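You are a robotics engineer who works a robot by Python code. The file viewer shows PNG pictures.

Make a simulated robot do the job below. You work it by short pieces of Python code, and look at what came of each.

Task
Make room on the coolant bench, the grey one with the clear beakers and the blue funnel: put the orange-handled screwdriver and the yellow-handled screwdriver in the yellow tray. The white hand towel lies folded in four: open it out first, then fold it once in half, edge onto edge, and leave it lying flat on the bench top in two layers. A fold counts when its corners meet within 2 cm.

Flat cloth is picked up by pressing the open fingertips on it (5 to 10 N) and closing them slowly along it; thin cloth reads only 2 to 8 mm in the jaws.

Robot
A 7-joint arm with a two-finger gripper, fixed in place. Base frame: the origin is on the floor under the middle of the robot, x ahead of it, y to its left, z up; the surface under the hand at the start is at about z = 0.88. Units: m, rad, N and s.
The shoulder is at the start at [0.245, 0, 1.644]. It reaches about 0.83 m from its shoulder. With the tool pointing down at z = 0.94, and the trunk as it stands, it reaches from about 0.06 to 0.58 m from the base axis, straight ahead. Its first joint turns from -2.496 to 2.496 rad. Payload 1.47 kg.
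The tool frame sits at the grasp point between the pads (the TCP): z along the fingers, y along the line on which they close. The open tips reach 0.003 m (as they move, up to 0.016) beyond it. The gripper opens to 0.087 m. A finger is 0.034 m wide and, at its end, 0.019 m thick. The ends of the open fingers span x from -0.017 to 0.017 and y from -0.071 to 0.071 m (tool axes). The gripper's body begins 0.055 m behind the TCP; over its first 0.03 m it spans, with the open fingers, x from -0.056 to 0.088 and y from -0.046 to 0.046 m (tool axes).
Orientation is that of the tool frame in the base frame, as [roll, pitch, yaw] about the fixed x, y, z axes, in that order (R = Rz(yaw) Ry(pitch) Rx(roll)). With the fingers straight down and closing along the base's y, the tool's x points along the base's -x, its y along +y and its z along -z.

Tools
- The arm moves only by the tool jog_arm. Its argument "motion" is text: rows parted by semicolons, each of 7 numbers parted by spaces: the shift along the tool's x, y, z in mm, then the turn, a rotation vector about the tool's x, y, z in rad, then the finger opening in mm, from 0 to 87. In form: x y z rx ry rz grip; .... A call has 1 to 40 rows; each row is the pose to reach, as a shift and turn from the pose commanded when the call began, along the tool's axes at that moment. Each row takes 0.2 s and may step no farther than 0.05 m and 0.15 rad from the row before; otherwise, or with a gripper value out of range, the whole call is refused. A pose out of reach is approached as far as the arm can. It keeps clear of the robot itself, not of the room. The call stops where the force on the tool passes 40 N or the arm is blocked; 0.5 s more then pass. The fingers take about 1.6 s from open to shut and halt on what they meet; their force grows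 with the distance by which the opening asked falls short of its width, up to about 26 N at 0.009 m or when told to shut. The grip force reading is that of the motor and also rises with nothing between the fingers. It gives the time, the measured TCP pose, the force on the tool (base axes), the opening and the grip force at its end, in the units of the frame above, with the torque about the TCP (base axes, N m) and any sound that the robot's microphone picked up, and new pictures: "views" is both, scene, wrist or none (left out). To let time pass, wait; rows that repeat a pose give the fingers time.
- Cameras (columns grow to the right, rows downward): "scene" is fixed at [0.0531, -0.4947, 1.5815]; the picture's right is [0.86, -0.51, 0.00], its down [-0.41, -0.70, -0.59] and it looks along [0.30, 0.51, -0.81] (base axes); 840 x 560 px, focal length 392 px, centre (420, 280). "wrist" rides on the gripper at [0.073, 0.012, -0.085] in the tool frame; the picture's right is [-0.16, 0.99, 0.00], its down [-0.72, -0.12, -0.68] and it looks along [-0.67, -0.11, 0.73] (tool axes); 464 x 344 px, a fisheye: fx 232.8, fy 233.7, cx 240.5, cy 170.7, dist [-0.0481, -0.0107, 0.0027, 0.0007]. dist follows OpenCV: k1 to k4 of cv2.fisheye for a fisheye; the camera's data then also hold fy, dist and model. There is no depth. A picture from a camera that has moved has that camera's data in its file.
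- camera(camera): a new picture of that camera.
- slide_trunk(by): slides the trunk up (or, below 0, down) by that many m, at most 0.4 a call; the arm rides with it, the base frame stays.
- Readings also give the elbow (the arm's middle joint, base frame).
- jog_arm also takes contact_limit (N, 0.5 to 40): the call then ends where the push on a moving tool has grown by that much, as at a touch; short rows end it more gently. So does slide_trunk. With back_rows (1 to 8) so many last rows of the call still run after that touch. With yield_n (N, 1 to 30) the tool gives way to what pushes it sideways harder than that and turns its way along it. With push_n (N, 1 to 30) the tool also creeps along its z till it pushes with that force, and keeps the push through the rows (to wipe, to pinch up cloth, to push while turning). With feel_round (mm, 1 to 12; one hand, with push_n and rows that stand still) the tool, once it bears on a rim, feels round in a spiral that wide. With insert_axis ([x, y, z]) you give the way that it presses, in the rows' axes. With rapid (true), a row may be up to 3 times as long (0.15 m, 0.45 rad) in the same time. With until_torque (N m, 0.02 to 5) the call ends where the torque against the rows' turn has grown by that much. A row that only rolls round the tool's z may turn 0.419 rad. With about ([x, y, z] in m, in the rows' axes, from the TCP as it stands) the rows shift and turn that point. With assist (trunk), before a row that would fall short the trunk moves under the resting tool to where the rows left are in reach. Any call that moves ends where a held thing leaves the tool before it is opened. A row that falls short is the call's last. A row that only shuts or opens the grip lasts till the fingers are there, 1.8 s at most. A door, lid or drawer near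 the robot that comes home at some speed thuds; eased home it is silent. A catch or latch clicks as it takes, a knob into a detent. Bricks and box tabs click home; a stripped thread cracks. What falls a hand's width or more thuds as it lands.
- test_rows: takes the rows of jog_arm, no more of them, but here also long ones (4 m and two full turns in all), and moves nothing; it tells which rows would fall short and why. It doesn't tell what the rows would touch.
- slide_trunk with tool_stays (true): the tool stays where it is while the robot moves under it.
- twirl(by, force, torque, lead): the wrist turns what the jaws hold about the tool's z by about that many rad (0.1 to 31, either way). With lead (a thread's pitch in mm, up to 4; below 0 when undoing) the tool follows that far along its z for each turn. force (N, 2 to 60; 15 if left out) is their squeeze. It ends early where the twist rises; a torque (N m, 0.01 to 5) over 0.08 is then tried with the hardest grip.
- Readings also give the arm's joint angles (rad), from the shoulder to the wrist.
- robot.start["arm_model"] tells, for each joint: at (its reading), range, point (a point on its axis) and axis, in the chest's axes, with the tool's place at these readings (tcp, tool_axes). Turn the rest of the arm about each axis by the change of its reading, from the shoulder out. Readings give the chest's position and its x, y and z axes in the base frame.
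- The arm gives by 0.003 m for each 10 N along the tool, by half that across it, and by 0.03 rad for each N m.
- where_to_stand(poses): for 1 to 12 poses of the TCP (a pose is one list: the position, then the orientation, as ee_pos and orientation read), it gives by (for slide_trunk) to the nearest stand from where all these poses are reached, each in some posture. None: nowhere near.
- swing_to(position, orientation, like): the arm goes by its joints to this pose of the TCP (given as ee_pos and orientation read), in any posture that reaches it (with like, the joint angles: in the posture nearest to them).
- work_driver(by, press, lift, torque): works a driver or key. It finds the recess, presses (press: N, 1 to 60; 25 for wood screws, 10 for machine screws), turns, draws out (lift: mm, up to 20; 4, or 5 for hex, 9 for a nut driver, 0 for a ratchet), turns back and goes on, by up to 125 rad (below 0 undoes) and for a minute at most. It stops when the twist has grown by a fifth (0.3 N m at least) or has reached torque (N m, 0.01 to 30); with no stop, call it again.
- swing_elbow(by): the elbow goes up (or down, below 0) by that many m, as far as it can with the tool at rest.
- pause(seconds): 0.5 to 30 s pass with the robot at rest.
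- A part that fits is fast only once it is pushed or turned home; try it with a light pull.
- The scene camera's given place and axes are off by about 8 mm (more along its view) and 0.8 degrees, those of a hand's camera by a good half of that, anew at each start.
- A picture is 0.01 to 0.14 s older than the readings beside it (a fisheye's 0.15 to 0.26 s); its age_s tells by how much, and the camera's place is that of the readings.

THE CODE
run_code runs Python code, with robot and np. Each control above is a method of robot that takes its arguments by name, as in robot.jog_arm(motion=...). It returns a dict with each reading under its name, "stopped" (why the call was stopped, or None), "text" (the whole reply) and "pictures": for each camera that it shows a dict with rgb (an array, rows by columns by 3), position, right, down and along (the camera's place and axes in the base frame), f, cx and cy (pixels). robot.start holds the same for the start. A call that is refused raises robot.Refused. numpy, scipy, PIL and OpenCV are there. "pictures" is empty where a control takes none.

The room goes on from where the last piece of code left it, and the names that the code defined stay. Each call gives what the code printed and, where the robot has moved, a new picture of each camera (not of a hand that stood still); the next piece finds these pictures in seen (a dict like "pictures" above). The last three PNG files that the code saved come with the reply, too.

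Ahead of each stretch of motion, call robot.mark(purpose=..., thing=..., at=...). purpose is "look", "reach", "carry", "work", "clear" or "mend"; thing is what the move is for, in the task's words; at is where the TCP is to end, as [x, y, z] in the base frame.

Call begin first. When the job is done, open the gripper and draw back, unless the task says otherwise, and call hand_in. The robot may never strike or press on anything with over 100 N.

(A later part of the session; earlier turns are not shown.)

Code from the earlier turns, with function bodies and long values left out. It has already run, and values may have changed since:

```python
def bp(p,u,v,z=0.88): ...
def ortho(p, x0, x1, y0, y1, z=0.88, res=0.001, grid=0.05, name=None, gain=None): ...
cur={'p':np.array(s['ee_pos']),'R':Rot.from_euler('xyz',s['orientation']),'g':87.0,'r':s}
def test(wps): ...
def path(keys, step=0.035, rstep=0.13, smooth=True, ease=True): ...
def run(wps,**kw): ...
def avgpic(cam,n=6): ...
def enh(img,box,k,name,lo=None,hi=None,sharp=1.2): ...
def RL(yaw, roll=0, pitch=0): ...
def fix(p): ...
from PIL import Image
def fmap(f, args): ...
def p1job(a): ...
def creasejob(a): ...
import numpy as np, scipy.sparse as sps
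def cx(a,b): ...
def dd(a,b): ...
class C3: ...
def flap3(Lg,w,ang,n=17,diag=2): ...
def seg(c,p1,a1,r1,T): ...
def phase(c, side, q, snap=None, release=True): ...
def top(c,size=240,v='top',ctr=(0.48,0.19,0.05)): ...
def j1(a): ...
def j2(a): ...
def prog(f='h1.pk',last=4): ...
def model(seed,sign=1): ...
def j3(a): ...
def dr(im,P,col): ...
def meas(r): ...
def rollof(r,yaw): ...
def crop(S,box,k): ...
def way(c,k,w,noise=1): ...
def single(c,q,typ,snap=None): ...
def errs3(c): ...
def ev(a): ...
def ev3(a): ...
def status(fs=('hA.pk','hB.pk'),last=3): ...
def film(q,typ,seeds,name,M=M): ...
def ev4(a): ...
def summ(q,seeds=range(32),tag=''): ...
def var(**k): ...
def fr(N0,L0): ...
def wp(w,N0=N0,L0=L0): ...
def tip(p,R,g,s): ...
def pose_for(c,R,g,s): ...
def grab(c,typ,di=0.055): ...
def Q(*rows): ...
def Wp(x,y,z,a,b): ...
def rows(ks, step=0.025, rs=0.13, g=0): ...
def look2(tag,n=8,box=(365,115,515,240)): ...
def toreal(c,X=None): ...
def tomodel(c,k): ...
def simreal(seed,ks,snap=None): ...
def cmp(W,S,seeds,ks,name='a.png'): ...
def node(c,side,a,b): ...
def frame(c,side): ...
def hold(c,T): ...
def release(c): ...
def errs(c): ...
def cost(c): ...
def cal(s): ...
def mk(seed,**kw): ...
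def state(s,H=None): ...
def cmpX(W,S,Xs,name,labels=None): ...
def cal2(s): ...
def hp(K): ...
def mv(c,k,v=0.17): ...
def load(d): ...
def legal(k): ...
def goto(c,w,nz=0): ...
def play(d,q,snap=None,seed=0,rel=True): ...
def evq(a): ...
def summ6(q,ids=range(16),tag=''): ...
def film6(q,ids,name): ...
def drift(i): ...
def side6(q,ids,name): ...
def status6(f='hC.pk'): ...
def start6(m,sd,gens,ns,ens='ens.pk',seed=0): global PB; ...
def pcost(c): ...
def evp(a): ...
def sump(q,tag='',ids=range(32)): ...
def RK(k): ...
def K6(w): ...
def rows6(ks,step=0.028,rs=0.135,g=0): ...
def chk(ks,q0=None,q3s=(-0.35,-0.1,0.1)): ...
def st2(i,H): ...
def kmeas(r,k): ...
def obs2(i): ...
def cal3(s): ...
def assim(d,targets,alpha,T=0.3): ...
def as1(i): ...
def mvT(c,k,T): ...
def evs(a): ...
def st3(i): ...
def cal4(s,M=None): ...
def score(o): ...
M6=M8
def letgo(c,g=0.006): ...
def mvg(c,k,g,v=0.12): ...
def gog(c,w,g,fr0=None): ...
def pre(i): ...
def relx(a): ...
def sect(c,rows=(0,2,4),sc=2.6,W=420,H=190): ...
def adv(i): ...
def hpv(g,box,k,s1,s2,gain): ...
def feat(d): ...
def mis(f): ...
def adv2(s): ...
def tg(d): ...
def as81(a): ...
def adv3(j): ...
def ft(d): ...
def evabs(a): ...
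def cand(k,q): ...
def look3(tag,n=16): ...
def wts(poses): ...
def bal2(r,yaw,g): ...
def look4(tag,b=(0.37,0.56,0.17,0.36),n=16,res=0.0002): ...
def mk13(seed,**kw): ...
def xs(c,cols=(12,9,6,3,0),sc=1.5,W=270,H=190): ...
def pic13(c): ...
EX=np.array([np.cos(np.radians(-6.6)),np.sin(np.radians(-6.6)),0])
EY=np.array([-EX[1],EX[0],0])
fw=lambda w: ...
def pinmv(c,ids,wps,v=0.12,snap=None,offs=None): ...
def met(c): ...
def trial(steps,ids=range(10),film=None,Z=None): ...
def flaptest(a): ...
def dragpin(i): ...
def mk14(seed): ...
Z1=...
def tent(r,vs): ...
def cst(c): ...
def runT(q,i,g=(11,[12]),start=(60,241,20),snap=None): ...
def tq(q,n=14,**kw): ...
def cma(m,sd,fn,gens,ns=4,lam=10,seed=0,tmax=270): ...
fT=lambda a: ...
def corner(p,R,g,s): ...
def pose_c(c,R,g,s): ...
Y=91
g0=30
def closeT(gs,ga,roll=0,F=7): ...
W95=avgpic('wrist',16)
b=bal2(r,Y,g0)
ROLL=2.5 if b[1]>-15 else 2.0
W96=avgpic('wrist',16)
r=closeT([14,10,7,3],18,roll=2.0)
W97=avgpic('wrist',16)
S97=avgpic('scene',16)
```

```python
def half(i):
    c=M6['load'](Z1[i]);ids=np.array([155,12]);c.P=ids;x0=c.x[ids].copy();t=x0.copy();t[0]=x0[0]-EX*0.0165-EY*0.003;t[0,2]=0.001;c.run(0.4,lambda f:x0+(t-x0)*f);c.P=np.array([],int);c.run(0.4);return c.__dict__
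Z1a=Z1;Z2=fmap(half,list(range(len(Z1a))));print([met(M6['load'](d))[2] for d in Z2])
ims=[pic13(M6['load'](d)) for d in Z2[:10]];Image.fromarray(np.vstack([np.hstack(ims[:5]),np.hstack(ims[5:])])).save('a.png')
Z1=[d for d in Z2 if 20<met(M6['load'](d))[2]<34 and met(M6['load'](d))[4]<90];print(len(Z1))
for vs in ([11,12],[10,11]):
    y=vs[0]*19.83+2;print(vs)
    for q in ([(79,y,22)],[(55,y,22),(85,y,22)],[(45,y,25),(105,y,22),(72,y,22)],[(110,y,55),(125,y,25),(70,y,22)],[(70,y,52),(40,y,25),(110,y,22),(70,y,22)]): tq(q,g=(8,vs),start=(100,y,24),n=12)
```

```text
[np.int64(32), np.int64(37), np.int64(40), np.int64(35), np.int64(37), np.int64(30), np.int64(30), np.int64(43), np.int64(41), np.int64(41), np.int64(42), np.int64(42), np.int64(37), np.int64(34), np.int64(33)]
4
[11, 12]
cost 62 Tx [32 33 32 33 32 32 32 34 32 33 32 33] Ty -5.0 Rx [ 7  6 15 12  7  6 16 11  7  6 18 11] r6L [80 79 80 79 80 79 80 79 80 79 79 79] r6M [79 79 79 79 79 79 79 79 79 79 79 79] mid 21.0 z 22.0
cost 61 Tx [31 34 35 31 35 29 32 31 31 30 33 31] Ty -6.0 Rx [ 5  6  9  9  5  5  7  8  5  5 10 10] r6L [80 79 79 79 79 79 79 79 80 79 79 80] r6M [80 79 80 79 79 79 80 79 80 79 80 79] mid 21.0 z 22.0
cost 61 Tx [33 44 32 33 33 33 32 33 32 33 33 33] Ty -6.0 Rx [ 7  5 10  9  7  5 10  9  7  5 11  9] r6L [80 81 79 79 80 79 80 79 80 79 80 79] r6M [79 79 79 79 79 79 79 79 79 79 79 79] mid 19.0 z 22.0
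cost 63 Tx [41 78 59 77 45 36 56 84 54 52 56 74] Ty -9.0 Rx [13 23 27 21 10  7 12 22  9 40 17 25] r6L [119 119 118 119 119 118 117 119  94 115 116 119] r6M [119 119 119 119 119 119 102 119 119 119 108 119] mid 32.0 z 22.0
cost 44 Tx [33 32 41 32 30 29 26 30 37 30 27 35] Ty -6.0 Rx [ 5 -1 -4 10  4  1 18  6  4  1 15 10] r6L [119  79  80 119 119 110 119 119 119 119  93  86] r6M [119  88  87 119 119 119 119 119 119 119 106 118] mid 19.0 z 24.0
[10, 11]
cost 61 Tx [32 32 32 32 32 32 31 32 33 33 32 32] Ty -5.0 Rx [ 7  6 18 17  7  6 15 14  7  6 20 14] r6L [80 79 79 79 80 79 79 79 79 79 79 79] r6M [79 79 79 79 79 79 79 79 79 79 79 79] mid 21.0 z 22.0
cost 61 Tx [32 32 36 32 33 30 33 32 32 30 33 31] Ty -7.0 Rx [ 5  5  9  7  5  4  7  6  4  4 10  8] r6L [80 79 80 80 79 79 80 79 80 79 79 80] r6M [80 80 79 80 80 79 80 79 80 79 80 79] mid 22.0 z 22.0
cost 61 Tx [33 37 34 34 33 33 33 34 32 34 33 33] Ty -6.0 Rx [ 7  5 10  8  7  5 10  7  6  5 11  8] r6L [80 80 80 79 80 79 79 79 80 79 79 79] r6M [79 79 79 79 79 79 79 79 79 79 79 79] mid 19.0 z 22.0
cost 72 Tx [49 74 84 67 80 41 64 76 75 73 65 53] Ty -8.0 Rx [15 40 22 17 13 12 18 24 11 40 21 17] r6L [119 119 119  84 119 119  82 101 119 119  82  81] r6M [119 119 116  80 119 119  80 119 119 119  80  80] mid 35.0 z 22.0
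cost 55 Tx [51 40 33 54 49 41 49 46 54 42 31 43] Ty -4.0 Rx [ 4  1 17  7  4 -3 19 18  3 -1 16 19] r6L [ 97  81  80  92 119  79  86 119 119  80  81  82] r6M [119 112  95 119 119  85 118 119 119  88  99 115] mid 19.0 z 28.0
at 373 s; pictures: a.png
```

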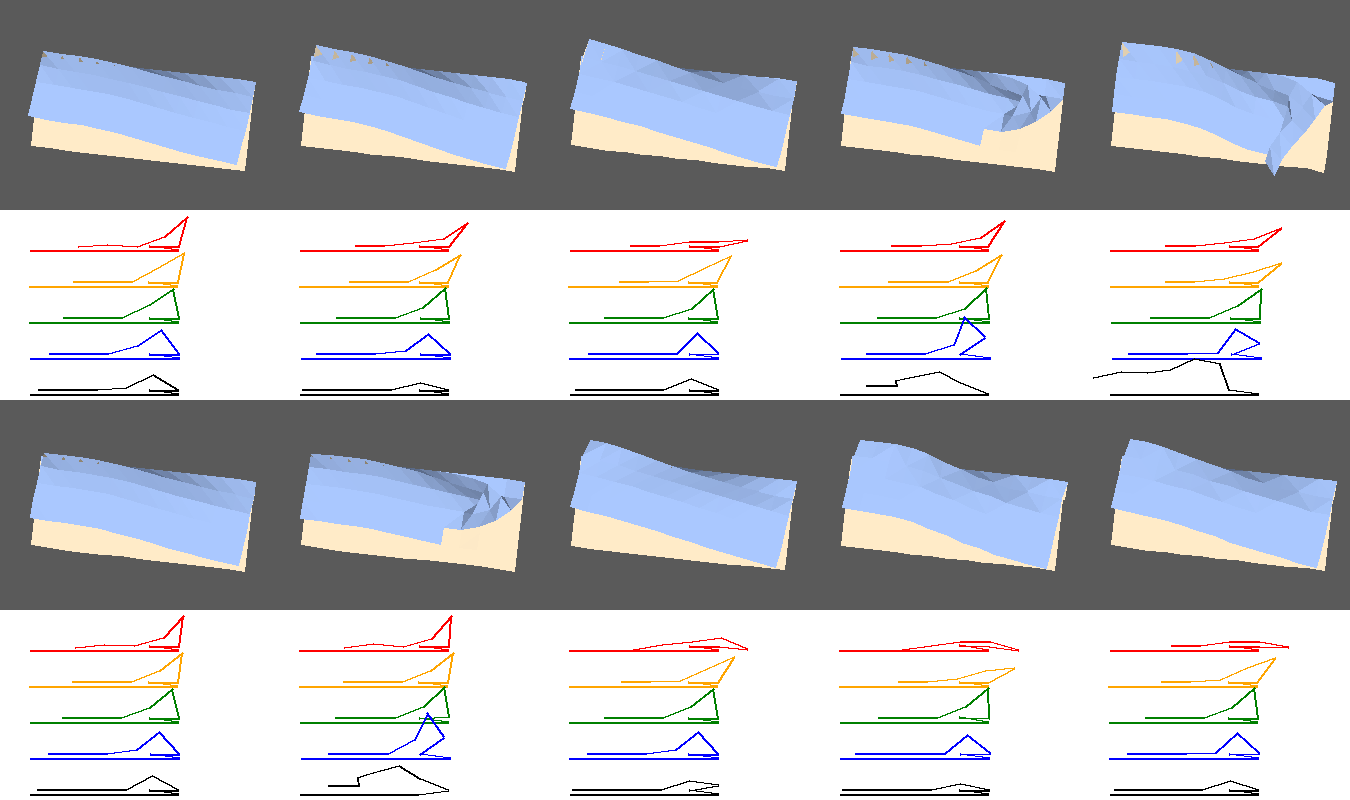

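```python
def half2(i):
    c=M6['load'](Z1a[i]);ids=np.array([155,12]);c.P=ids;x0=c.x[ids].copy();t=x0.copy();t[0]=x0[0]-EX*0.0165-EY*0.003;t[0,2]=0.001;c.run(0.4,lambda f:x0+(t-x0)*f);c.run(0.15,lambda f:t);return c.__dict__
Z2=fmap(half2,list(range(len(Z1a))));Z1=Z2;print([met(M6['load'](d))[2] for d in Z2])
def pat(c,vs,r=8,dx=None):
    X=c.x.reshape(13,13,3);o=fw((0,0,0));p=X[r,vs[0]]-o;q=X[r-1,vs[0]]-o;x7,z7=q@EX*1000,q[2]*1000;y=p@EY*1000
    a0=np.arctan2(p[2]*1000-z7,p@EX*1000-x7);a0=a0 if a0>-1 else a0+2*np.pi
    W=[(x7+19.83*np.cos(a),y,max(z7+19.83*np.sin(a),6)) for a in np.linspace(a0,np.radians(172),4)[1:]]
    pinmv(c,[(r,v) for v in vs],W,v=0.08,offs=[(0,(v-vs[0])*19.83,0) for v in vs])
def show(R):
    M=np.array(R);print('Tx',M[:,2],'Ty',M[:,3].mean().round(),'Rx',M[:,0],'\n    r6L',M[:,4],'r6M',M[:,6],'mid',M[:,9],'z',M[:,10])
def optP(i,two=False):
    c=M6['load'](Z1[i]);pat(c,[10,11])
    if two: pat(c,[6,7])
    return met(c)
n=len(Z1)
show(fmap(optP,list(range(n))));show(fmap(lambda i:optP(i,True),list(range(n))))
def optQ(a,two=False):
    q,i=a;c=runT(q,i,g=(8,[11,12]),start=(100,220,24));pat(c,[10,11])
    if two: pat(c,[6,7])
    return c
y=220
for q in ([(70,y,52),(40,y,25),(110,y,22),(80,y,22)],[(60,y,40),(35,y,24),(105,y,22),(85,y,22)],[(85,y,60),(115,y,35),(85,y,22)]):
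    show(fmap(lambda i:met(optQ((q,i))),list(range(n))))
```

```text
[np.int64(23), np.int64(26), np.int64(26), np.int64(26), np.int64(25), np.int64(24), np.int64(24), np.int64(27), np.int64(25), np.int64(26), np.int64(26), np.int64(26), np.int64(26), np.int64(26), np.int64(26)]
Tx [ 3  6 37 22 23  3 23 36  3 23 41 42  5  4 23] Ty -5.0 Rx [ 7  3  9 17  0  6 17  2  1  4  1 -2  6  6 16] 
    r6L [80 80 79 80 80 80 80 79 80 80 80 80 79 80 80] r6M [80 80 79 79 80 80 80 80 80 80 80 80 80 79 80] mid [12 14 18 19 23 13 16 19 18 17 21 21 12 10 15] z [17 18 24 32 21 17 34 22 19 21 22 22 17 16 33]
Tx [ 3  5 37 23 24  3 23 28  3 23 31 43  4  3 12] Ty -4.0 Rx [ 8  3  5 11  1  7  9  0  2  3  0 -1  5  6  9] 
    r6L [80 80 79 80 80 80 80 79 80 80 79 85 79 80 80] r6M [ 80  80  79  79  79  79  79  79  79  79  79 119  80  79  79] mid [ 3  3 13  7  3  2  9  8  3  5  7  4  3  3  4] z [16 12 23 33 19 14 34 22 14 21 22 35 12 13 34]
Tx [33 34 43 32 31 25 26 34 33 39 42 41 39 42 42] Ty -8.0 Rx [ 4  0  1  5  0  1 15  1  0  1  1  1  0  1  4] 
    r6L [119 109  82 119 119 119 119 119 119  80 119 119  80  81 119] r6M [119 119  80 119 119 119 119 119 119  80 119 119  80  80 119] mid [17 21 19 23 25 17 18 19 23 21 23 17 18 19 19] z [20 22 24 21 20 19 21 20 19 25 20 20 24 24 22]
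Tx [28 40 22 39 36 25 40 42  9 28 16 58 35 28 41] Ty -6.0 Rx [19  0  4 17  5  1  6  1  1  1  2  0  0  0 10] 
    r6L [119  70  80  78 118 119  80 119  79  80  81 112 119 119  79] r6M [119  79  79  82 119 119  80 119  79  79 118 118 119 119  98] mid [18 18 14 27 19 18 22 22 18 18 23 14 20 14 23] z [22 24 21 38 20 19 24 20 19 22 31 37 22 20 38]
Tx [36 32 63 39 41 37 42 42 43 44 43 43 38 43 44] Ty -9.0 Rx [ 9 37  3 23  3  1 21  3  2  5  4  1  3  6 16] 
    r6L [119  79 118  79  80 119 119 119 116  87 119 119  79  80 119] r6M [119  87  99  79  80 119 119 119 112  86 119 119  79  79 119] mid [20 15 27 23 21 18 28 23 36 21 21 22 18 22 25] z [20 24 23 31 22 20 20 20 22 25 20 20 23 22 20]
at 373 s; pictures: none, as the robot has not moved
```

```python
for uv in [(665,520),(570,430),(520,310),(455,215),(700,630)]:
    u,v=370+uv[0]/9-0.45,140+uv[1]/9-0.45;print(uv,[(bp(S97,u,v,z=z)[:2]+[0.003,0.006]).round(3) for z in (0.885,0.895,0.905,0.915,0.925)])
def cpop(c):
    X=c.x.reshape(13,13,3);m=met(c);e=(X[12,:,:2]-X[0,:,:2]);ex_=e@EX[:2]*1000;ey_=e@EY[:2]*1000
    return 0.8*np.abs(m[4:9]-119).mean()+0.6*max(ex_[12]-28,0)+0.5*max(ex_[6]-22,0)+0.6*abs(ex_[3]-10)+0.6*abs(ey_[12]-4)+0.3*max(m[10]-25,0)
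def mkf(v):
    return lambda a:cpop(runT(a[0],a[1],g=(8,[v,v+1]),start=(97,v*19.83+2,24)))
res={}
for v in (5,8,11):
    y=v*19.83+2;f=mkf(v)
    for q in ([(70,y,52),(40,y,25),(110,y,22),(92,y,22)],[(80,y,55),(100,y,60),(110,y,35),(92,y,22)],[(55,y,40),(45,y,30),(100,y,24),(92,y,22)],[(60,y,55),(45,y,45),(105,y,40),(92,y,22)]):
        R=fmap(lambda i:(lambda c:(cpop(c),met(c)))(runT(q,i,g=(8,[v,v+1]),start=(97,y,24))),list(range(15)));M=np.array([r[1] for r in R])
        print(v,[(a,c_) for a,b,c_ in q],'cost %.0f'%np.mean([r[0] for r in R]),'all out',(M[:,4:8].min(1)>110).sum(),'T',M[:,2].mean().round(),'mid',M[:,9].mean().round(),'R',M[:,0].mean().round())
```

```text
(665, 520) [array([0.499, 0.145]), array([0.493, 0.136]), array([0.486, 0.127]), array([0.48 , 0.118]), array([0.474, 0.109])]
(570, 430) [array([0.496, 0.192]), array([0.49 , 0.182]), array([0.483, 0.172]), array([0.477, 0.162]), array([0.471, 0.153])]
(520, 310) [array([0.511, 0.246]), array([0.505, 0.235]), array([0.498, 0.225]), array([0.492, 0.214]), array([0.485, 0.203])]
(455, 215) [array([0.517, 0.295]), array([0.511, 0.284]), array([0.504, 0.272]), array([0.497, 0.261]), array([0.491, 0.25 ])]
(700, 630) [array([0.483, 0.102]), array([0.477, 0.093]), array([0.471, 0.085]), array([0.465, 0.077]), array([0.459, 0.068])]
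5 [(70, 52), (40, 25), (110, 22), (92, 22)] cost 51 all out 2 T 41.0 mid 39.0 R 12.0
5 [(80, 55), (100, 60), (110, 35), (92, 22)] cost 42 all out 9 T 44.0 mid 42.0 R 25.0
5 [(55, 40), (45, 30), (100, 24), (92, 22)] cost 40 all out 2 T 37.0 mid 29.0 R 4.0
5 [(60, 55), (45, 45), (105, 40), (92, 22)] cost 49 all out 3 T 40.0 mid 37.0 R 23.0
8 [(70, 52), (40, 25), (110, 22), (92, 22)] cost 37 all out 5 T 41.0 mid 27.0 R 4.0
8 [(80, 55), (100, 60), (110, 35), (92, 22)] cost 26 all out 12 T 45.0 mid 28.0 R 8.0
8 [(55, 40), (45, 30), (100, 24), (92, 22)] cost 25 all out 5 T 32.0 mid 18.0 R 5.0
8 [(60, 55), (45, 45), (105, 40), (92, 22)] cost 35 all out 4 T 40.0 mid 26.0 R 6.0
11 [(70, 52), (40, 25), (110, 22), (92, 22)] cost 21 all out 7 T 39.0 mid 22.0 R 3.0
11 [(80, 55), (100, 60), (110, 35), (92, 22)] cost 23 all out 12 T 41.0 mid 25.0 R 9.0
11 [(55, 40), (45, 30), (100, 24), (92, 22)] cost 31 all out 4 T 35.0 mid 20.0 R 4.0
11 [(60, 55), (45, 45), (105, 40), (92, 22)] cost 34 all out 4 T 41.0 mid 22.0 R 6.0
at 373 s; pictures: none, as the robot has not moved
```

```python
def runL(q,i,snap=None,rel=False):
    c=M6['load'](Z1[i%len(Z1)]);rs=np.random.RandomState(i);c.kb=c.kb*rs.uniform(0.8,1.1);ids,offs=tent(8,[11,12]);W=np.array(q,float).reshape(-1,3).copy();W[:,2]=np.maximum(W[:,2],23)
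    W+=rs.randn(*W.shape)*[2,2,1]+rs.randn(3)*[2,1,2];W=[(99,220,24)]+list(W)+[(95,226,24)]
    ix=np.array([a*13+b for a,b in ids]);c.P=ix;x=c.x[ix].copy();off=np.array([EX*o[0]+EY*o[1]+[0,0,o[2]] for o in offs])/1000
    for w in W:
        t=fw(w)+off;t[:,2]=np.maximum(t[:,2],0.003);x0=x.copy();c.run(0.1+np.linalg.norm(t[0]-x0[0])/0.1,lambda f:x0+(t-x0)*(f*f*(3-2*f)*0.5+0.5*f));x=t;snap and snap(c)
    c.run(0.15,lambda f:x);return c
def cL(c):
    X=c.x.reshape(13,13,3);m=met(c);e=(X[12,:,:2]-X[0,:,:2]);ex_=e@EX[:2]*1000;ey_=e@EY[:2]*1000
    return 0.8*np.abs(m[4:9]-119).mean()+0.8*max(ex_[12]-33,0)+0.5*max(ex_[6]-22,0)+0.5*abs(ex_[3]-10)+0.5*abs(ey_[12]-6)
fL=lambda a:cL(runL(a[0],a[1]))
mL,CL=cma([(80,220,55),(100,218,62),(112,222,36)],[(18,7,8),(14,7,7),(12,6,9)],fL,7,tmax=260)
```

```text
0 34 15 [ 79 217  56  88 226  67 107 223  37]
1 26 9 [ 94 218  53 102 225  68 102 226  30]
2 23 6 [ 89 215  55  91 223  71 101 232  35]
3 19 5 [ 82 213  54  85 214  74  99 231  34]
4 16 3 [ 79 209  60  75 214  76  99 226  39]
at 373 s; pictures: none, as the robot has not moved
```

```python
for q in (mL,[(80,220,55),(100,218,62),(112,222,36)]):
    R=fmap(lambda i:(lambda c:(cL(c),met(c)))(runL(q,i)),list(range(30)));M=np.array([r[1] for r in R]);print(np.round(q).ravel(),'cost %.0f'%np.mean([r[0] for r in R]),'all out',(M[:,4:8].min(1)>110).sum());show(M)
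def fl(i):
    ims=[];runL(mL,i,snap=lambda c:ims.append(pic13(c)));return np.hstack(ims)
Image.fromarray(np.vstack(fmap(fl,[0,1,2]))).save('a.png')
```

```text
[ 79. 209.  60.  75. 214.  76.  99. 226.  39.] cost 9 all out 26
Tx [33 33 33 45 45 33 37 33 33 33 33 44 33 33 33 34 33 33 45 45 33 33 33 35
 33 33 44 33 33 33] Ty -9.0 Rx [ 7  4  5 16  6  7 12  4  4  4  4  2  5  5 14  6  4  5 16  3  7 17  3  3
  4  2  2  5  5 10] 
    r6L [119 119 119 119 119 119 102 119 119 119 119 119 101 119 119 119 119 119
 119  81 119 119 119 102 119 119 119 119 119 119] r6M [119 119 119 119 119 119 119 119 119 119 119 119  79 119 119 119 119 119
 119  80 119 119 119  79 119 119 119 119 119 119] mid [21 18 19 22 22 18 24 21 20 20 19 19 22 19 20 19 18 21 22 23 19 23 19 21
 20 18 19 21 18 21] z [26 24 25 25 26 25 29 25 27 25 27 25 25 25 25 25 24 25 24 24 24 25 26 24
 25 26 25 28 25 26]
[ 80 220  55 100 218  62 112 222  36] cost 12 all out 27
Tx [34 45 33 45 45 33 34 34 34 33 33 34 34 33 52 34 34 70 33 49 33 33 33 56
 33 33 34 34 33 33] Ty -12.0 Rx [ 8  6  7 15  8  9 16  4  5  7  4  2  6  6 20  1  4  6 15  4  4 22  3  7
  6  3  2  6  6 16] 
    r6L [119 119 119 119 119 119 119 119 119 119 119 119 119 119  82 119 119 117
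 119 115 119 119 119 117 119 119 119 119 119 119] r6M [119 119 119 119 119 119 119 119 119 119 119 119 119 119 118 119 119 119
 119  81 119 119 119  96 119 119 119 119 119 119] mid [25 21 22 26 23 25 30 27 23 23 23 21 28 24 27 22 22 29 27 25 23 28 23 24
 23 23 21 28 22 30] z [25 24 24 24 24 24 30 24 25 36 25 24 24 24 25 24 24 24 24 24 24 25 24 24
 24 26 24 24 24 24]
at 373 s; pictures: a.png
```

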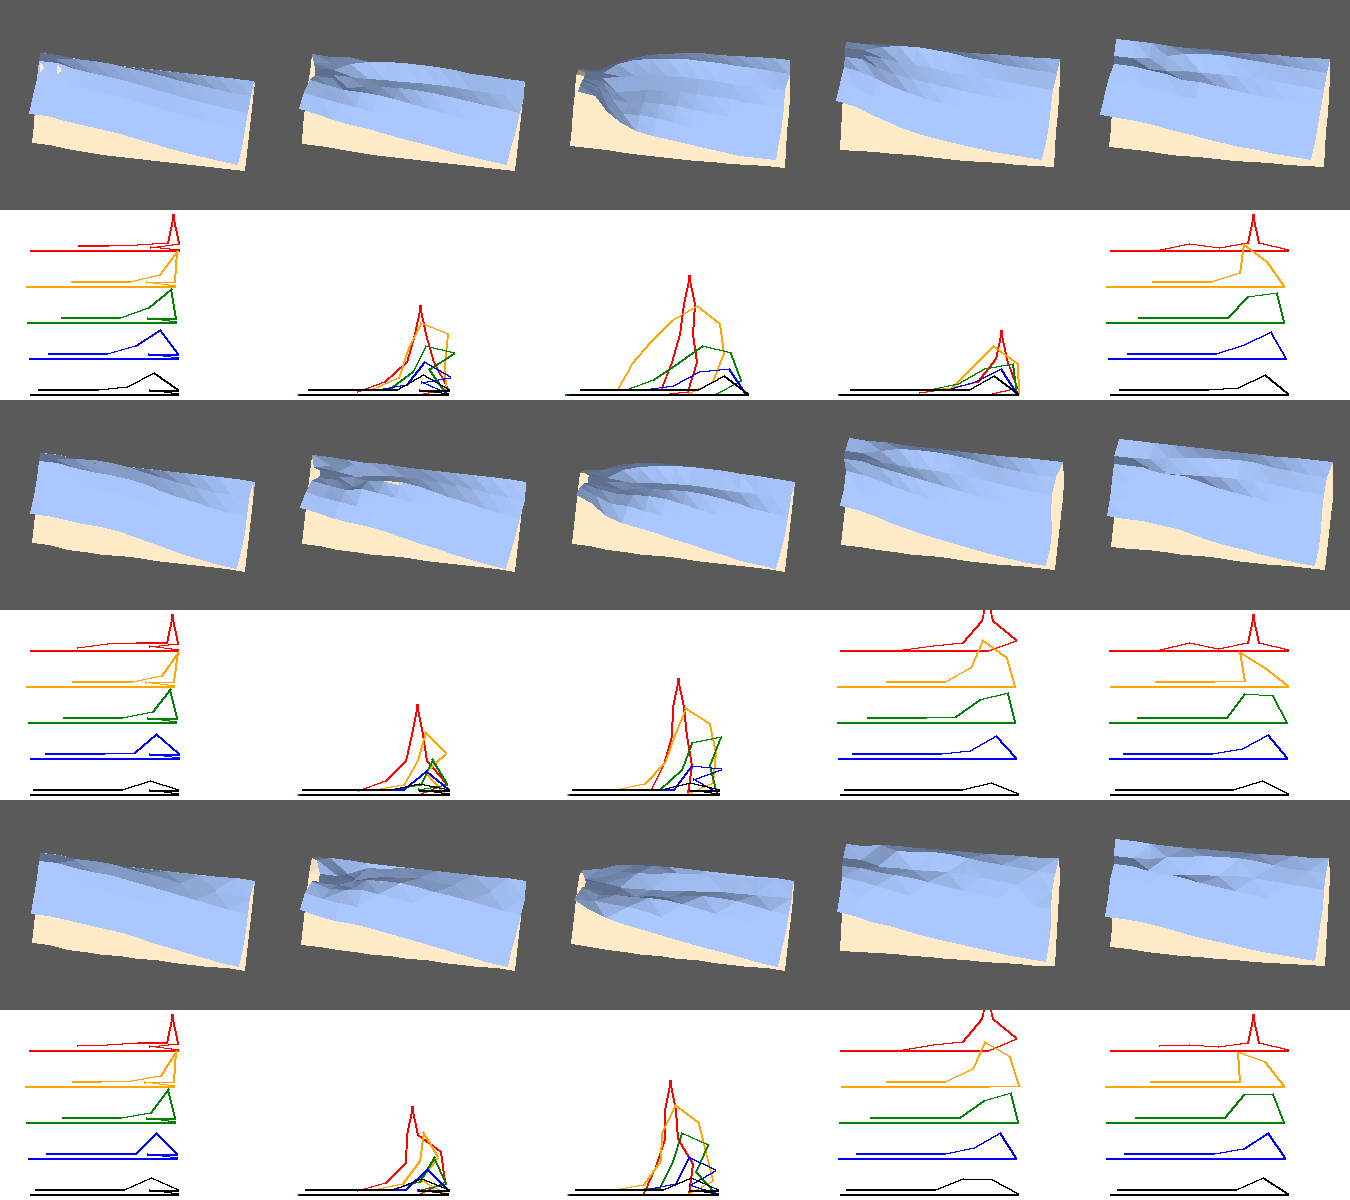

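```python
Y=83;g0=30;R2=RL(Y,0,0);pG=np.array([0.501,0.263,0.902])
cur['g']=3
keys=[(cur['p']+[0,0.001,0.018],cur['R'],3),(np.array([0.46,0.28,0.935]),RL(90,0,6),18),(pG+[0,0,0.03],R2,g0)]
rw=path(keys,step=0.028);print(test(rw+[(pG,R2,g0),(pG+[0,0,-0.008],R2,g0)]))
robot.mark(purpose='reach',thing='white hand towel',at=[0.501,0.263,0.902])
if 'every' in test(rw+[(pG,R2,g0),(pG+[0,0,-0.008],R2,g0)]):
    r=run(rw);look4(98,b=(0.38,0.56,0.15,0.34),res=0.0002)
```

```text
every row is in reach
{'stopped': None, 'time': 376.1, 'ee_pos': [0.5, 0.2636, 0.9285], 'orientation': [3.132, -0.006, -1.696], 'wrist_force': [0.3, -0.2, -0.1], 'opening': 0.0323, 'gripper_force': 4.8, 'elbow': [0.3996, 0.1411, 1.1808], 'joint angles': [-1.005, 0.166, 0.14, 0.255, 0.25, -0.515, -0.586], 'chest position': [-0.0001, 0.0006, 1.4613]}
['ft_torque: [0.01, 0.03, -0.02]', "joints allow a turn about the tool's z of: [3.665, -2.443]"]
at 376 s; pictures: scene, wrist, a.png, b.png, c.png
```

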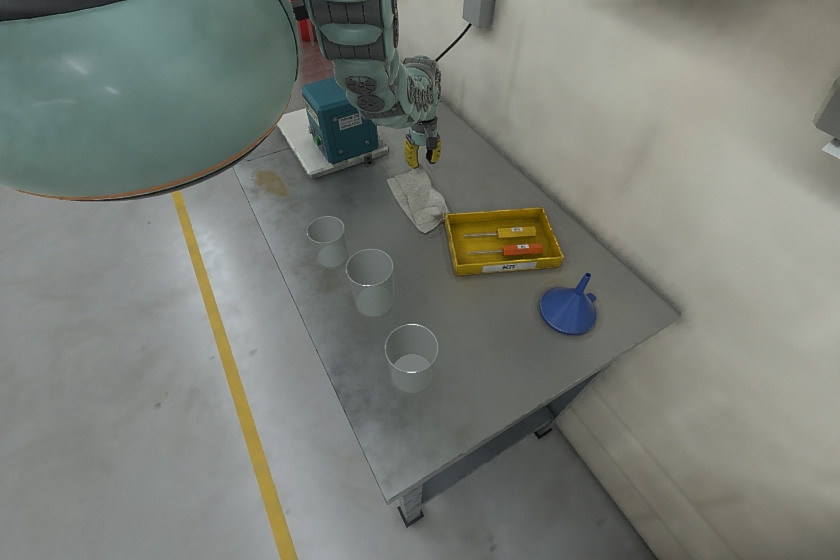

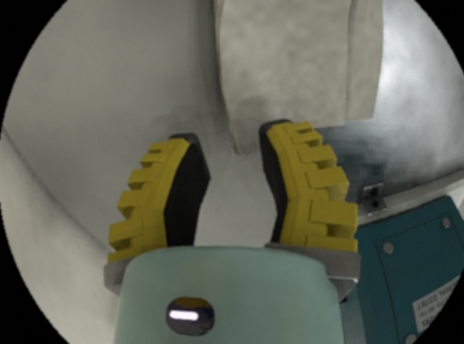

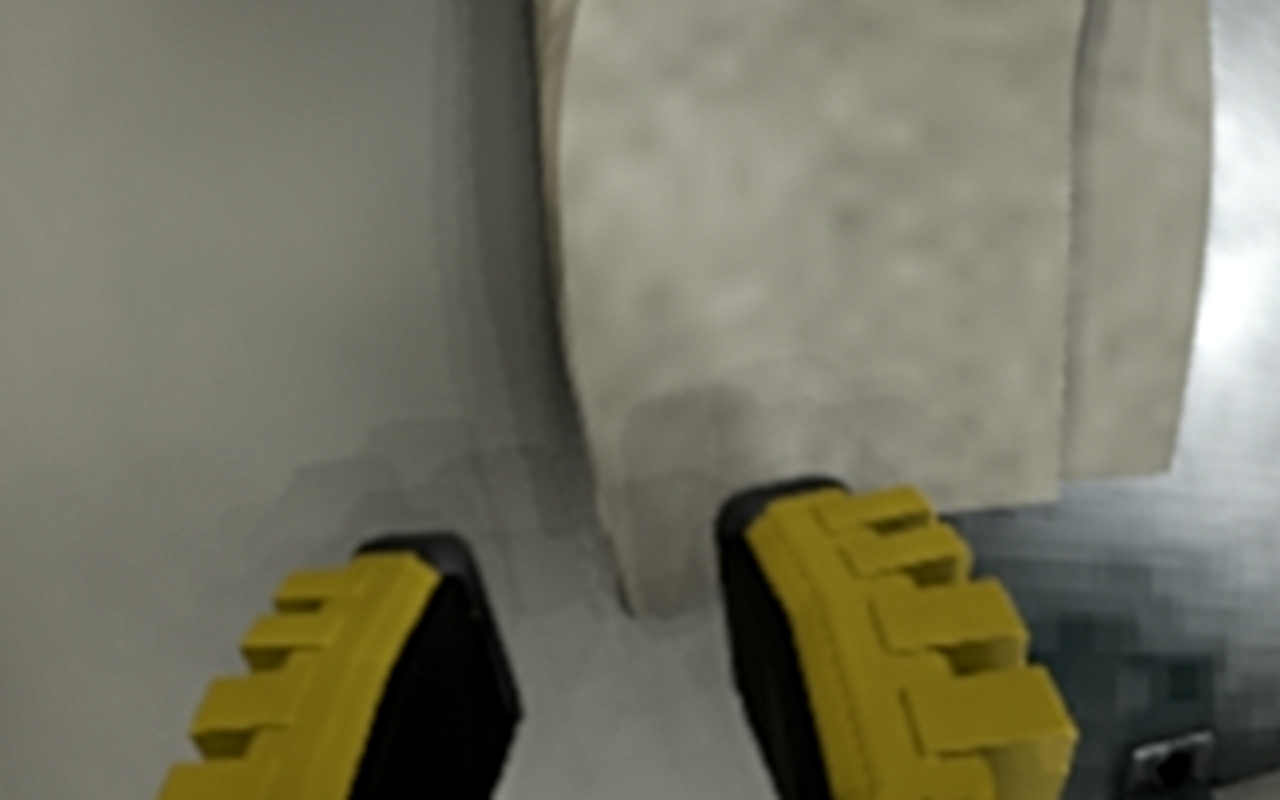

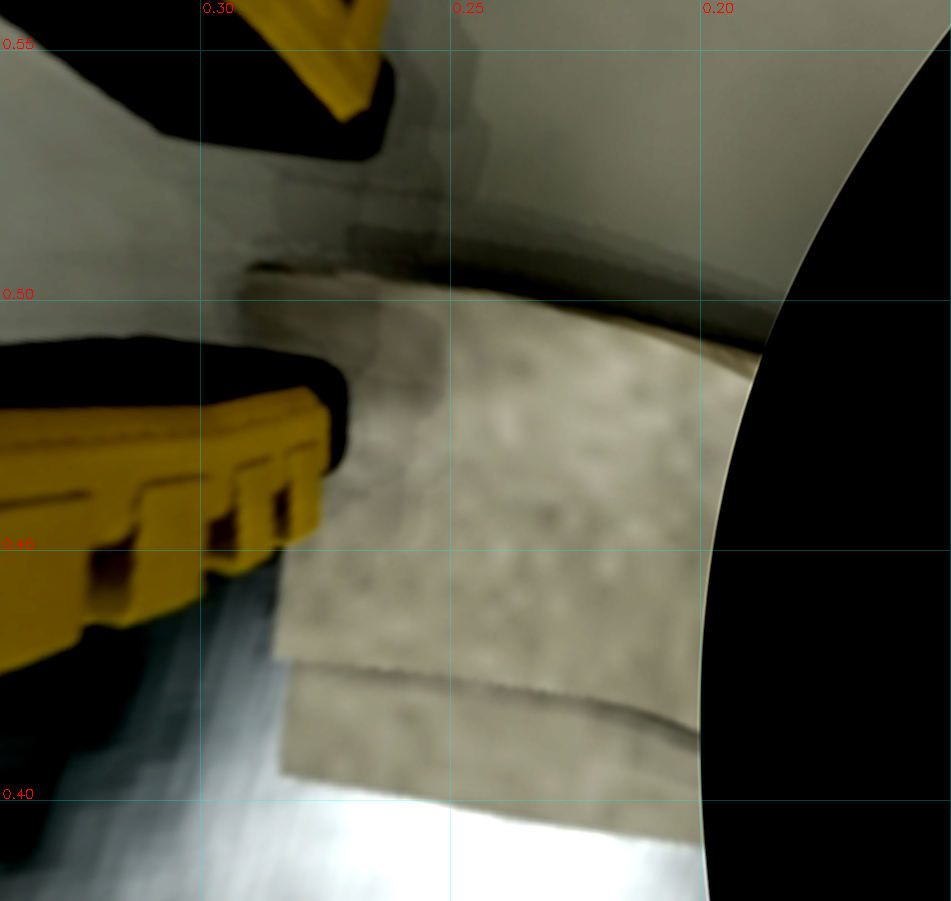

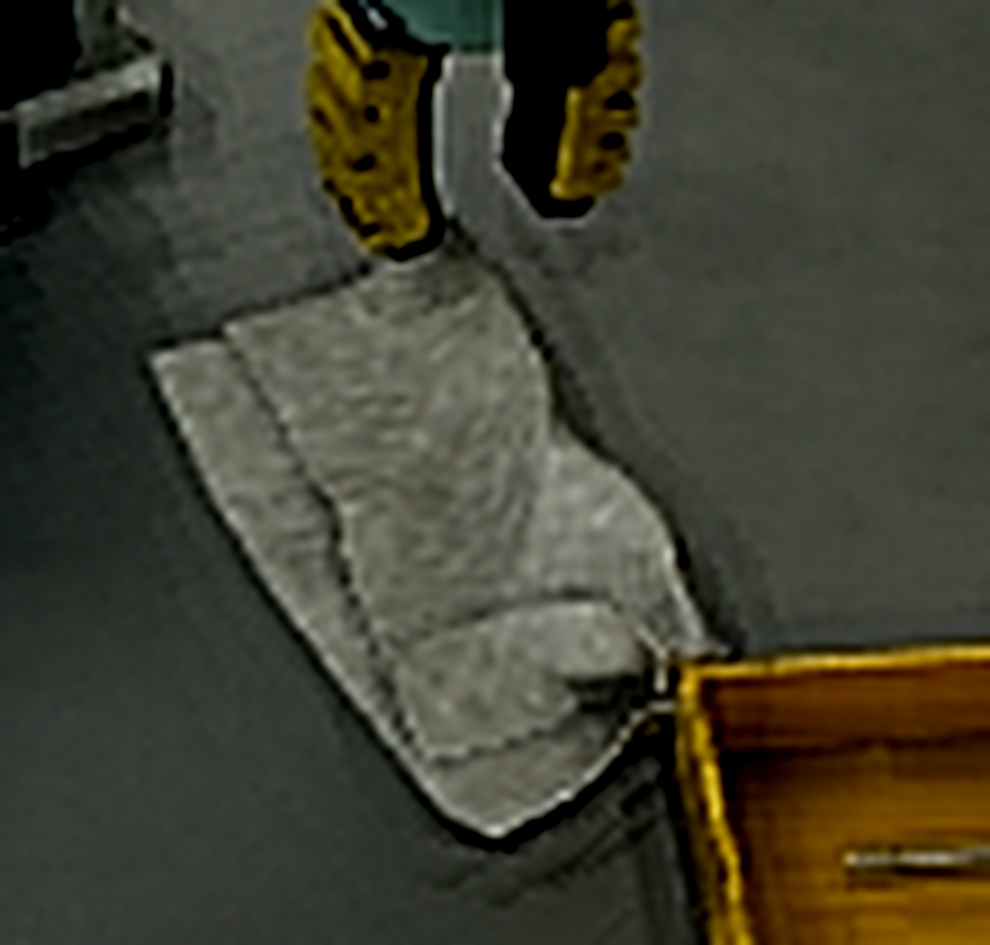

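```python
pG=np.array([0.5005,0.263,0.9025])
r=run([(pG+[0,0,0.016],R2,g0),(pG+[0,0,0.006],R2,g0),(pG,R2,g0)],contact_limit=3)
if not r['stopped']:
    robot.mark(purpose='work',thing='white hand towel',at=[0.5,0.263,0.902])
    r=run([(pG,R2,g) for g in (24,18,12,6,0,0)])
look4(99,b=(0.38,0.56,0.15,0.34),res=0.0002,n=10)
```

```text
{'stopped': None, 'time': 377.7, 'ee_pos': [0.4976, 0.2632, 0.9002], 'orientation': [3.132, -0.006, -1.696], 'wrist_force': [-1.0, 0.0, 0.7], 'opening': 0.0323, 'gripper_force': 4.7, 'elbow': [0.3957, 0.1527, 1.18], 'joint angles': [-1.021, 0.19, 0.129, 0.188, 0.227, -0.45, -0.62], 'chest position': [-0.0001, 0.0006, 1.4614]}
['ft_torque: [0.01, 0.02, 0.04]', "joints allow a turn about the tool's z of: [3.665, -2.269]"]
{'stopped': None, 'time': 385.5, 'ee_pos': [0.4976, 0.2631, 0.9], 'orientation': [3.132, -0.006, -1.696], 'wrist_force': [0.0, -0.1, 0.5], 'opening': 0.0064, 'gripper_force': 6.0, 'elbow': [0.3957, 0.1527, 1.18], 'joint angles': [-1.021, 0.19, 0.129, 0.187, 0.227, -0.45, -0.62], 'chest position': [-0.0001, 0.0006, 1.4613]}
['mean force: [-0.05, 0.02, 0.04]', 'ft_torque: [0.0, 0.03, -0.01]', "joints allow a turn about the tool's z of: [3.665, -2.269]"]
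at 386 s; pictures: scene, wrist, a.png, b.png, c.png
```

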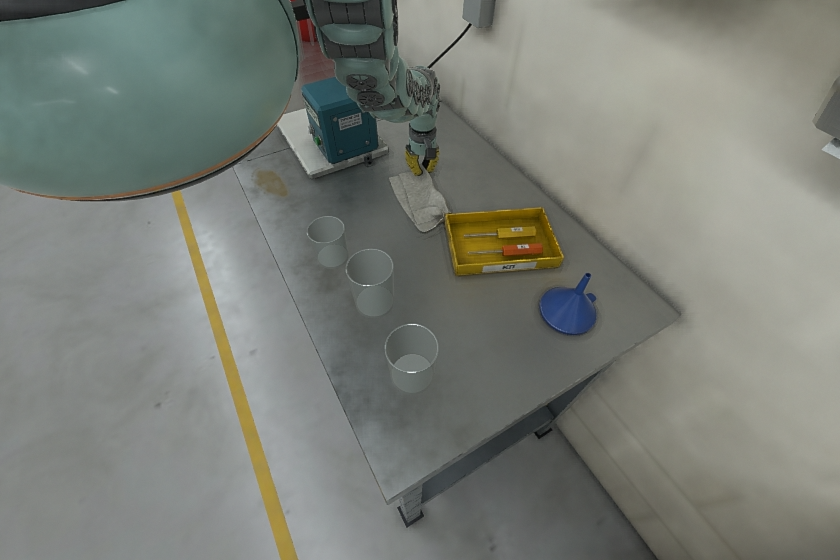

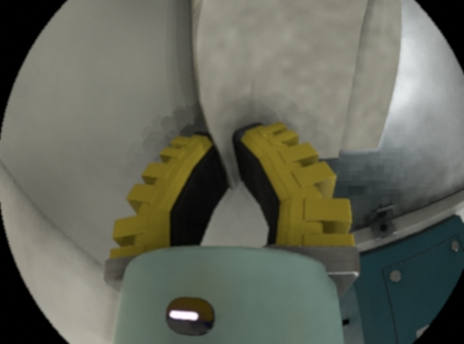

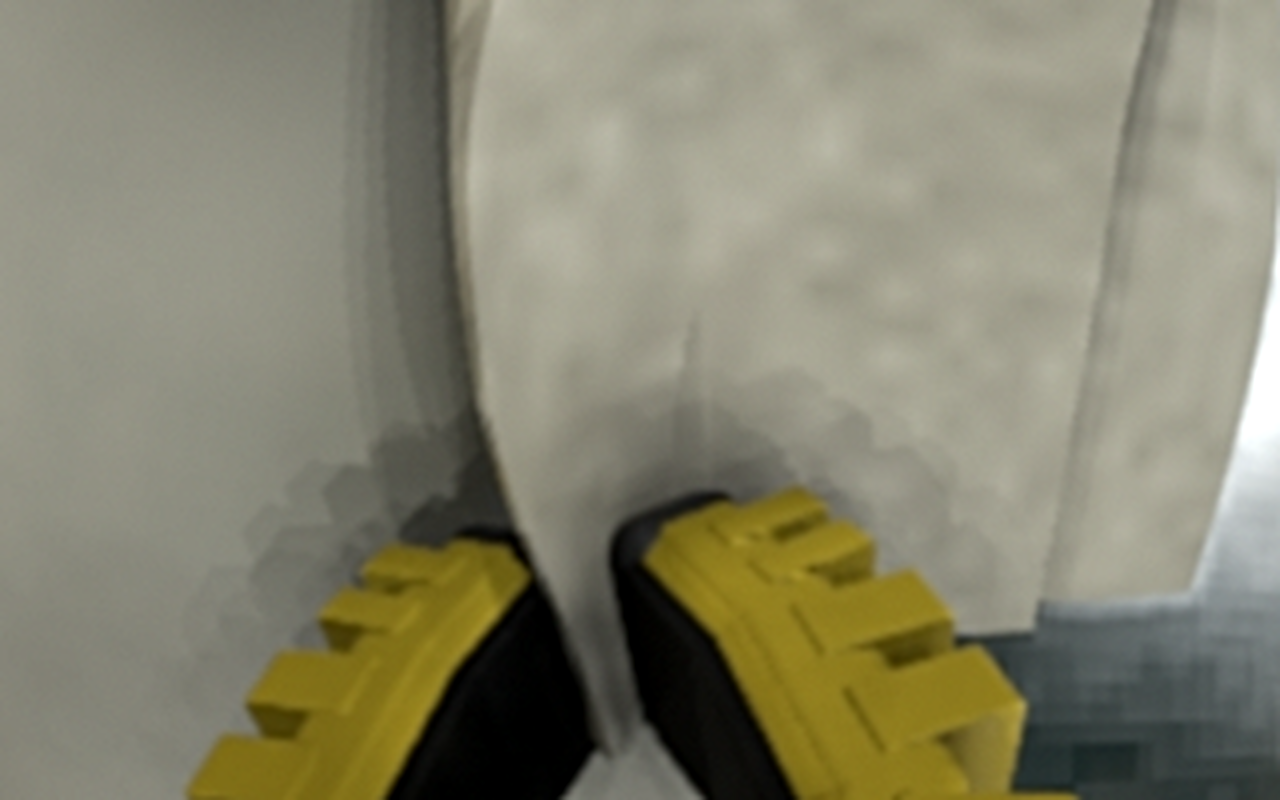

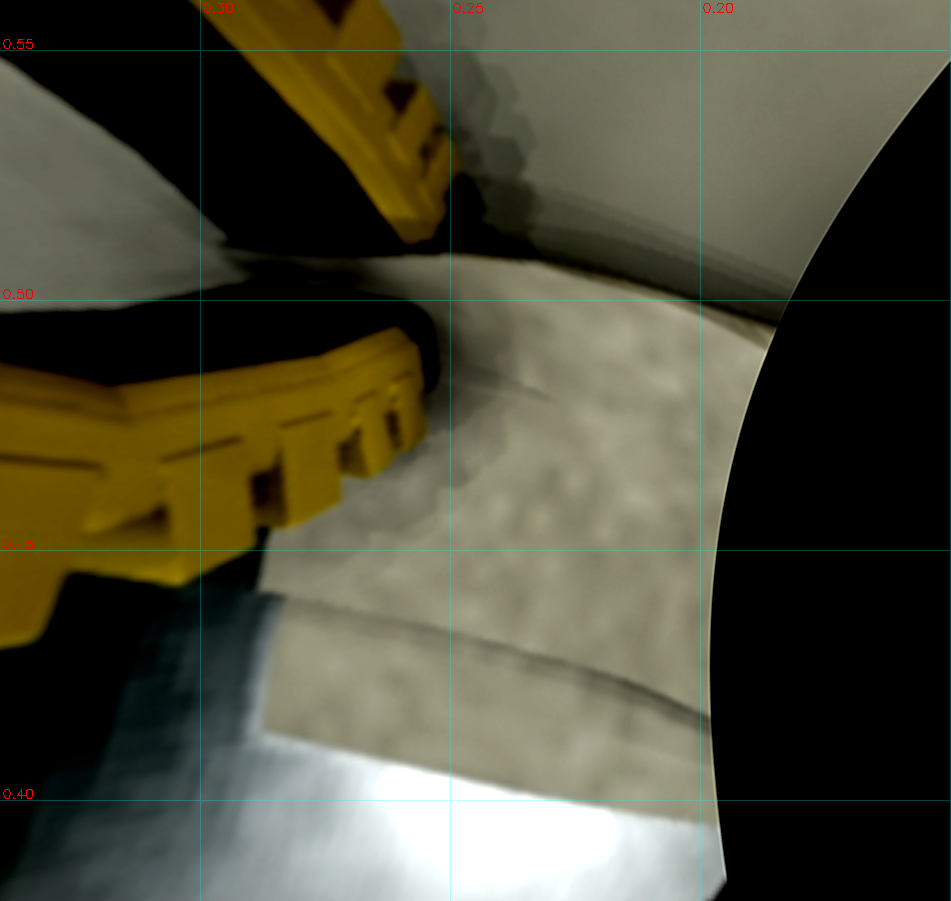

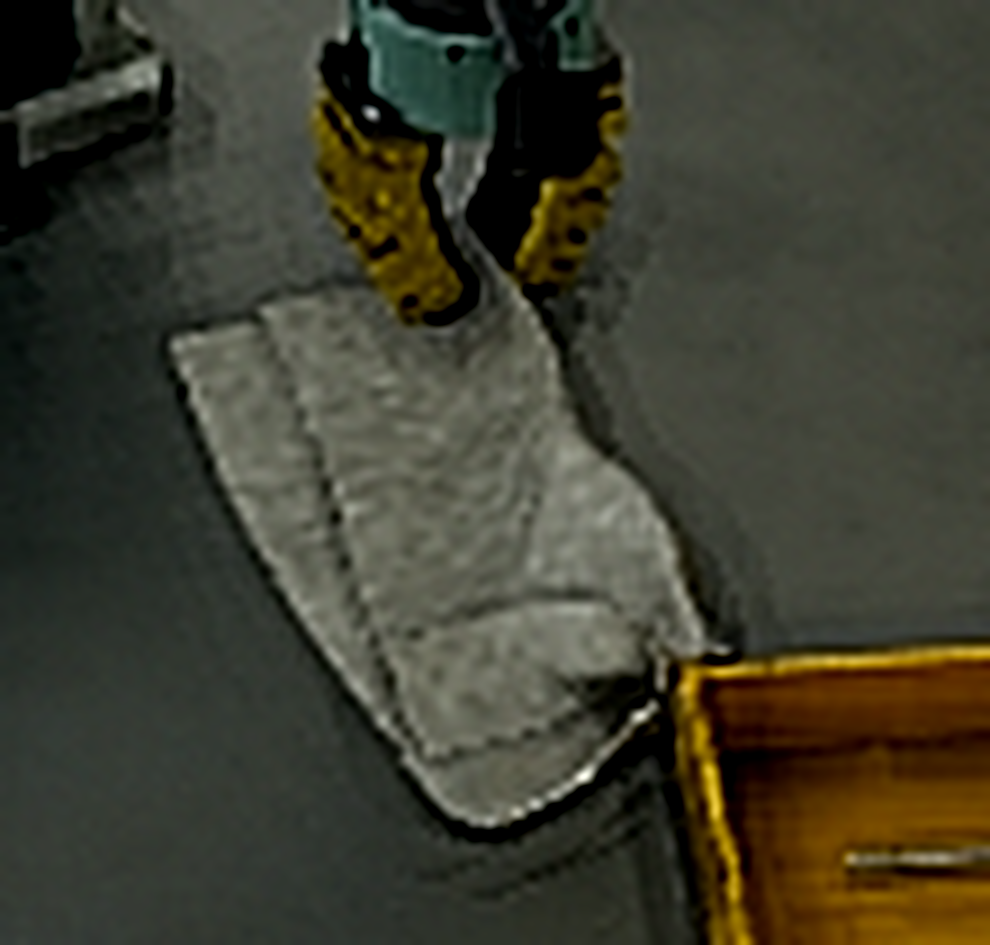

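```python
robot.mark(purpose='mend',thing='white hand towel',at=[0.499,0.263,0.906])
p1=pG+[0.002,0,0.0055]
r=run([(pG+[0.001,0,0.003],R2,0),(p1,R2,0)])
Wq=avgpic('wrist',6);a=enh(Wq['rgb'],(150,60,400,200),4,None,sharp=0.8)
r=run([(p1,R2,15)])
Wq=avgpic('wrist',6);b=enh(Wq['rgb'],(150,60,400,200),4,None,sharp=0.8);Image.fromarray(np.vstack([a,b])).save('a.png')
S=avgpic('scene',12);enh(S['rgb'],(380,150,450,205),14,'c.png',lo=60,hi=220,sharp=0.8)
```

```text
{'stopped': None, 'time': 386.3, 'ee_pos': [0.5024, 0.2639, 0.9057], 'orientation': [3.132, -0.006, -1.696], 'wrist_force': [0.2, 0.3, -0.4], 'opening': 0.0064, 'gripper_force': 5.1, 'elbow': [0.4019, 0.1554, 1.1783], 'joint angles': [-1.014, 0.19, 0.131, 0.192, 0.229, -0.459, -0.623], 'chest position': [-0.0001, 0.0006, 1.4613]}
['ft_torque: [-0.02, -0.01, -0.01]', "joints allow a turn about the tool's z of: [3.665, -2.269]"]
{'stopped': None, 'time': 387.0, 'ee_pos': [0.5023, 0.2638, 0.9056], 'orientation': [3.131, -0.006, -1.696], 'wrist_force': [0.1, -0.5, -0.3], 'opening': 0.0164, 'gripper_force': 5.5, 'elbow': [0.4002, 0.1529, 1.1796], 'joint angles': [-1.014, 0.19, 0.131, 0.192, 0.229, -0.459, -0.625], 'chest position': [-0.0001, 0.0006, 1.4613]}
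['mean force: [0.11, 0.06, 0.25]', 'ft_torque: [-0.03, 0.0, -0.01]', "joints allow a turn about the tool's z of: [3.665, -2.269]"]
at 387 s; pictures: scene, wrist, a.png, c.png
```

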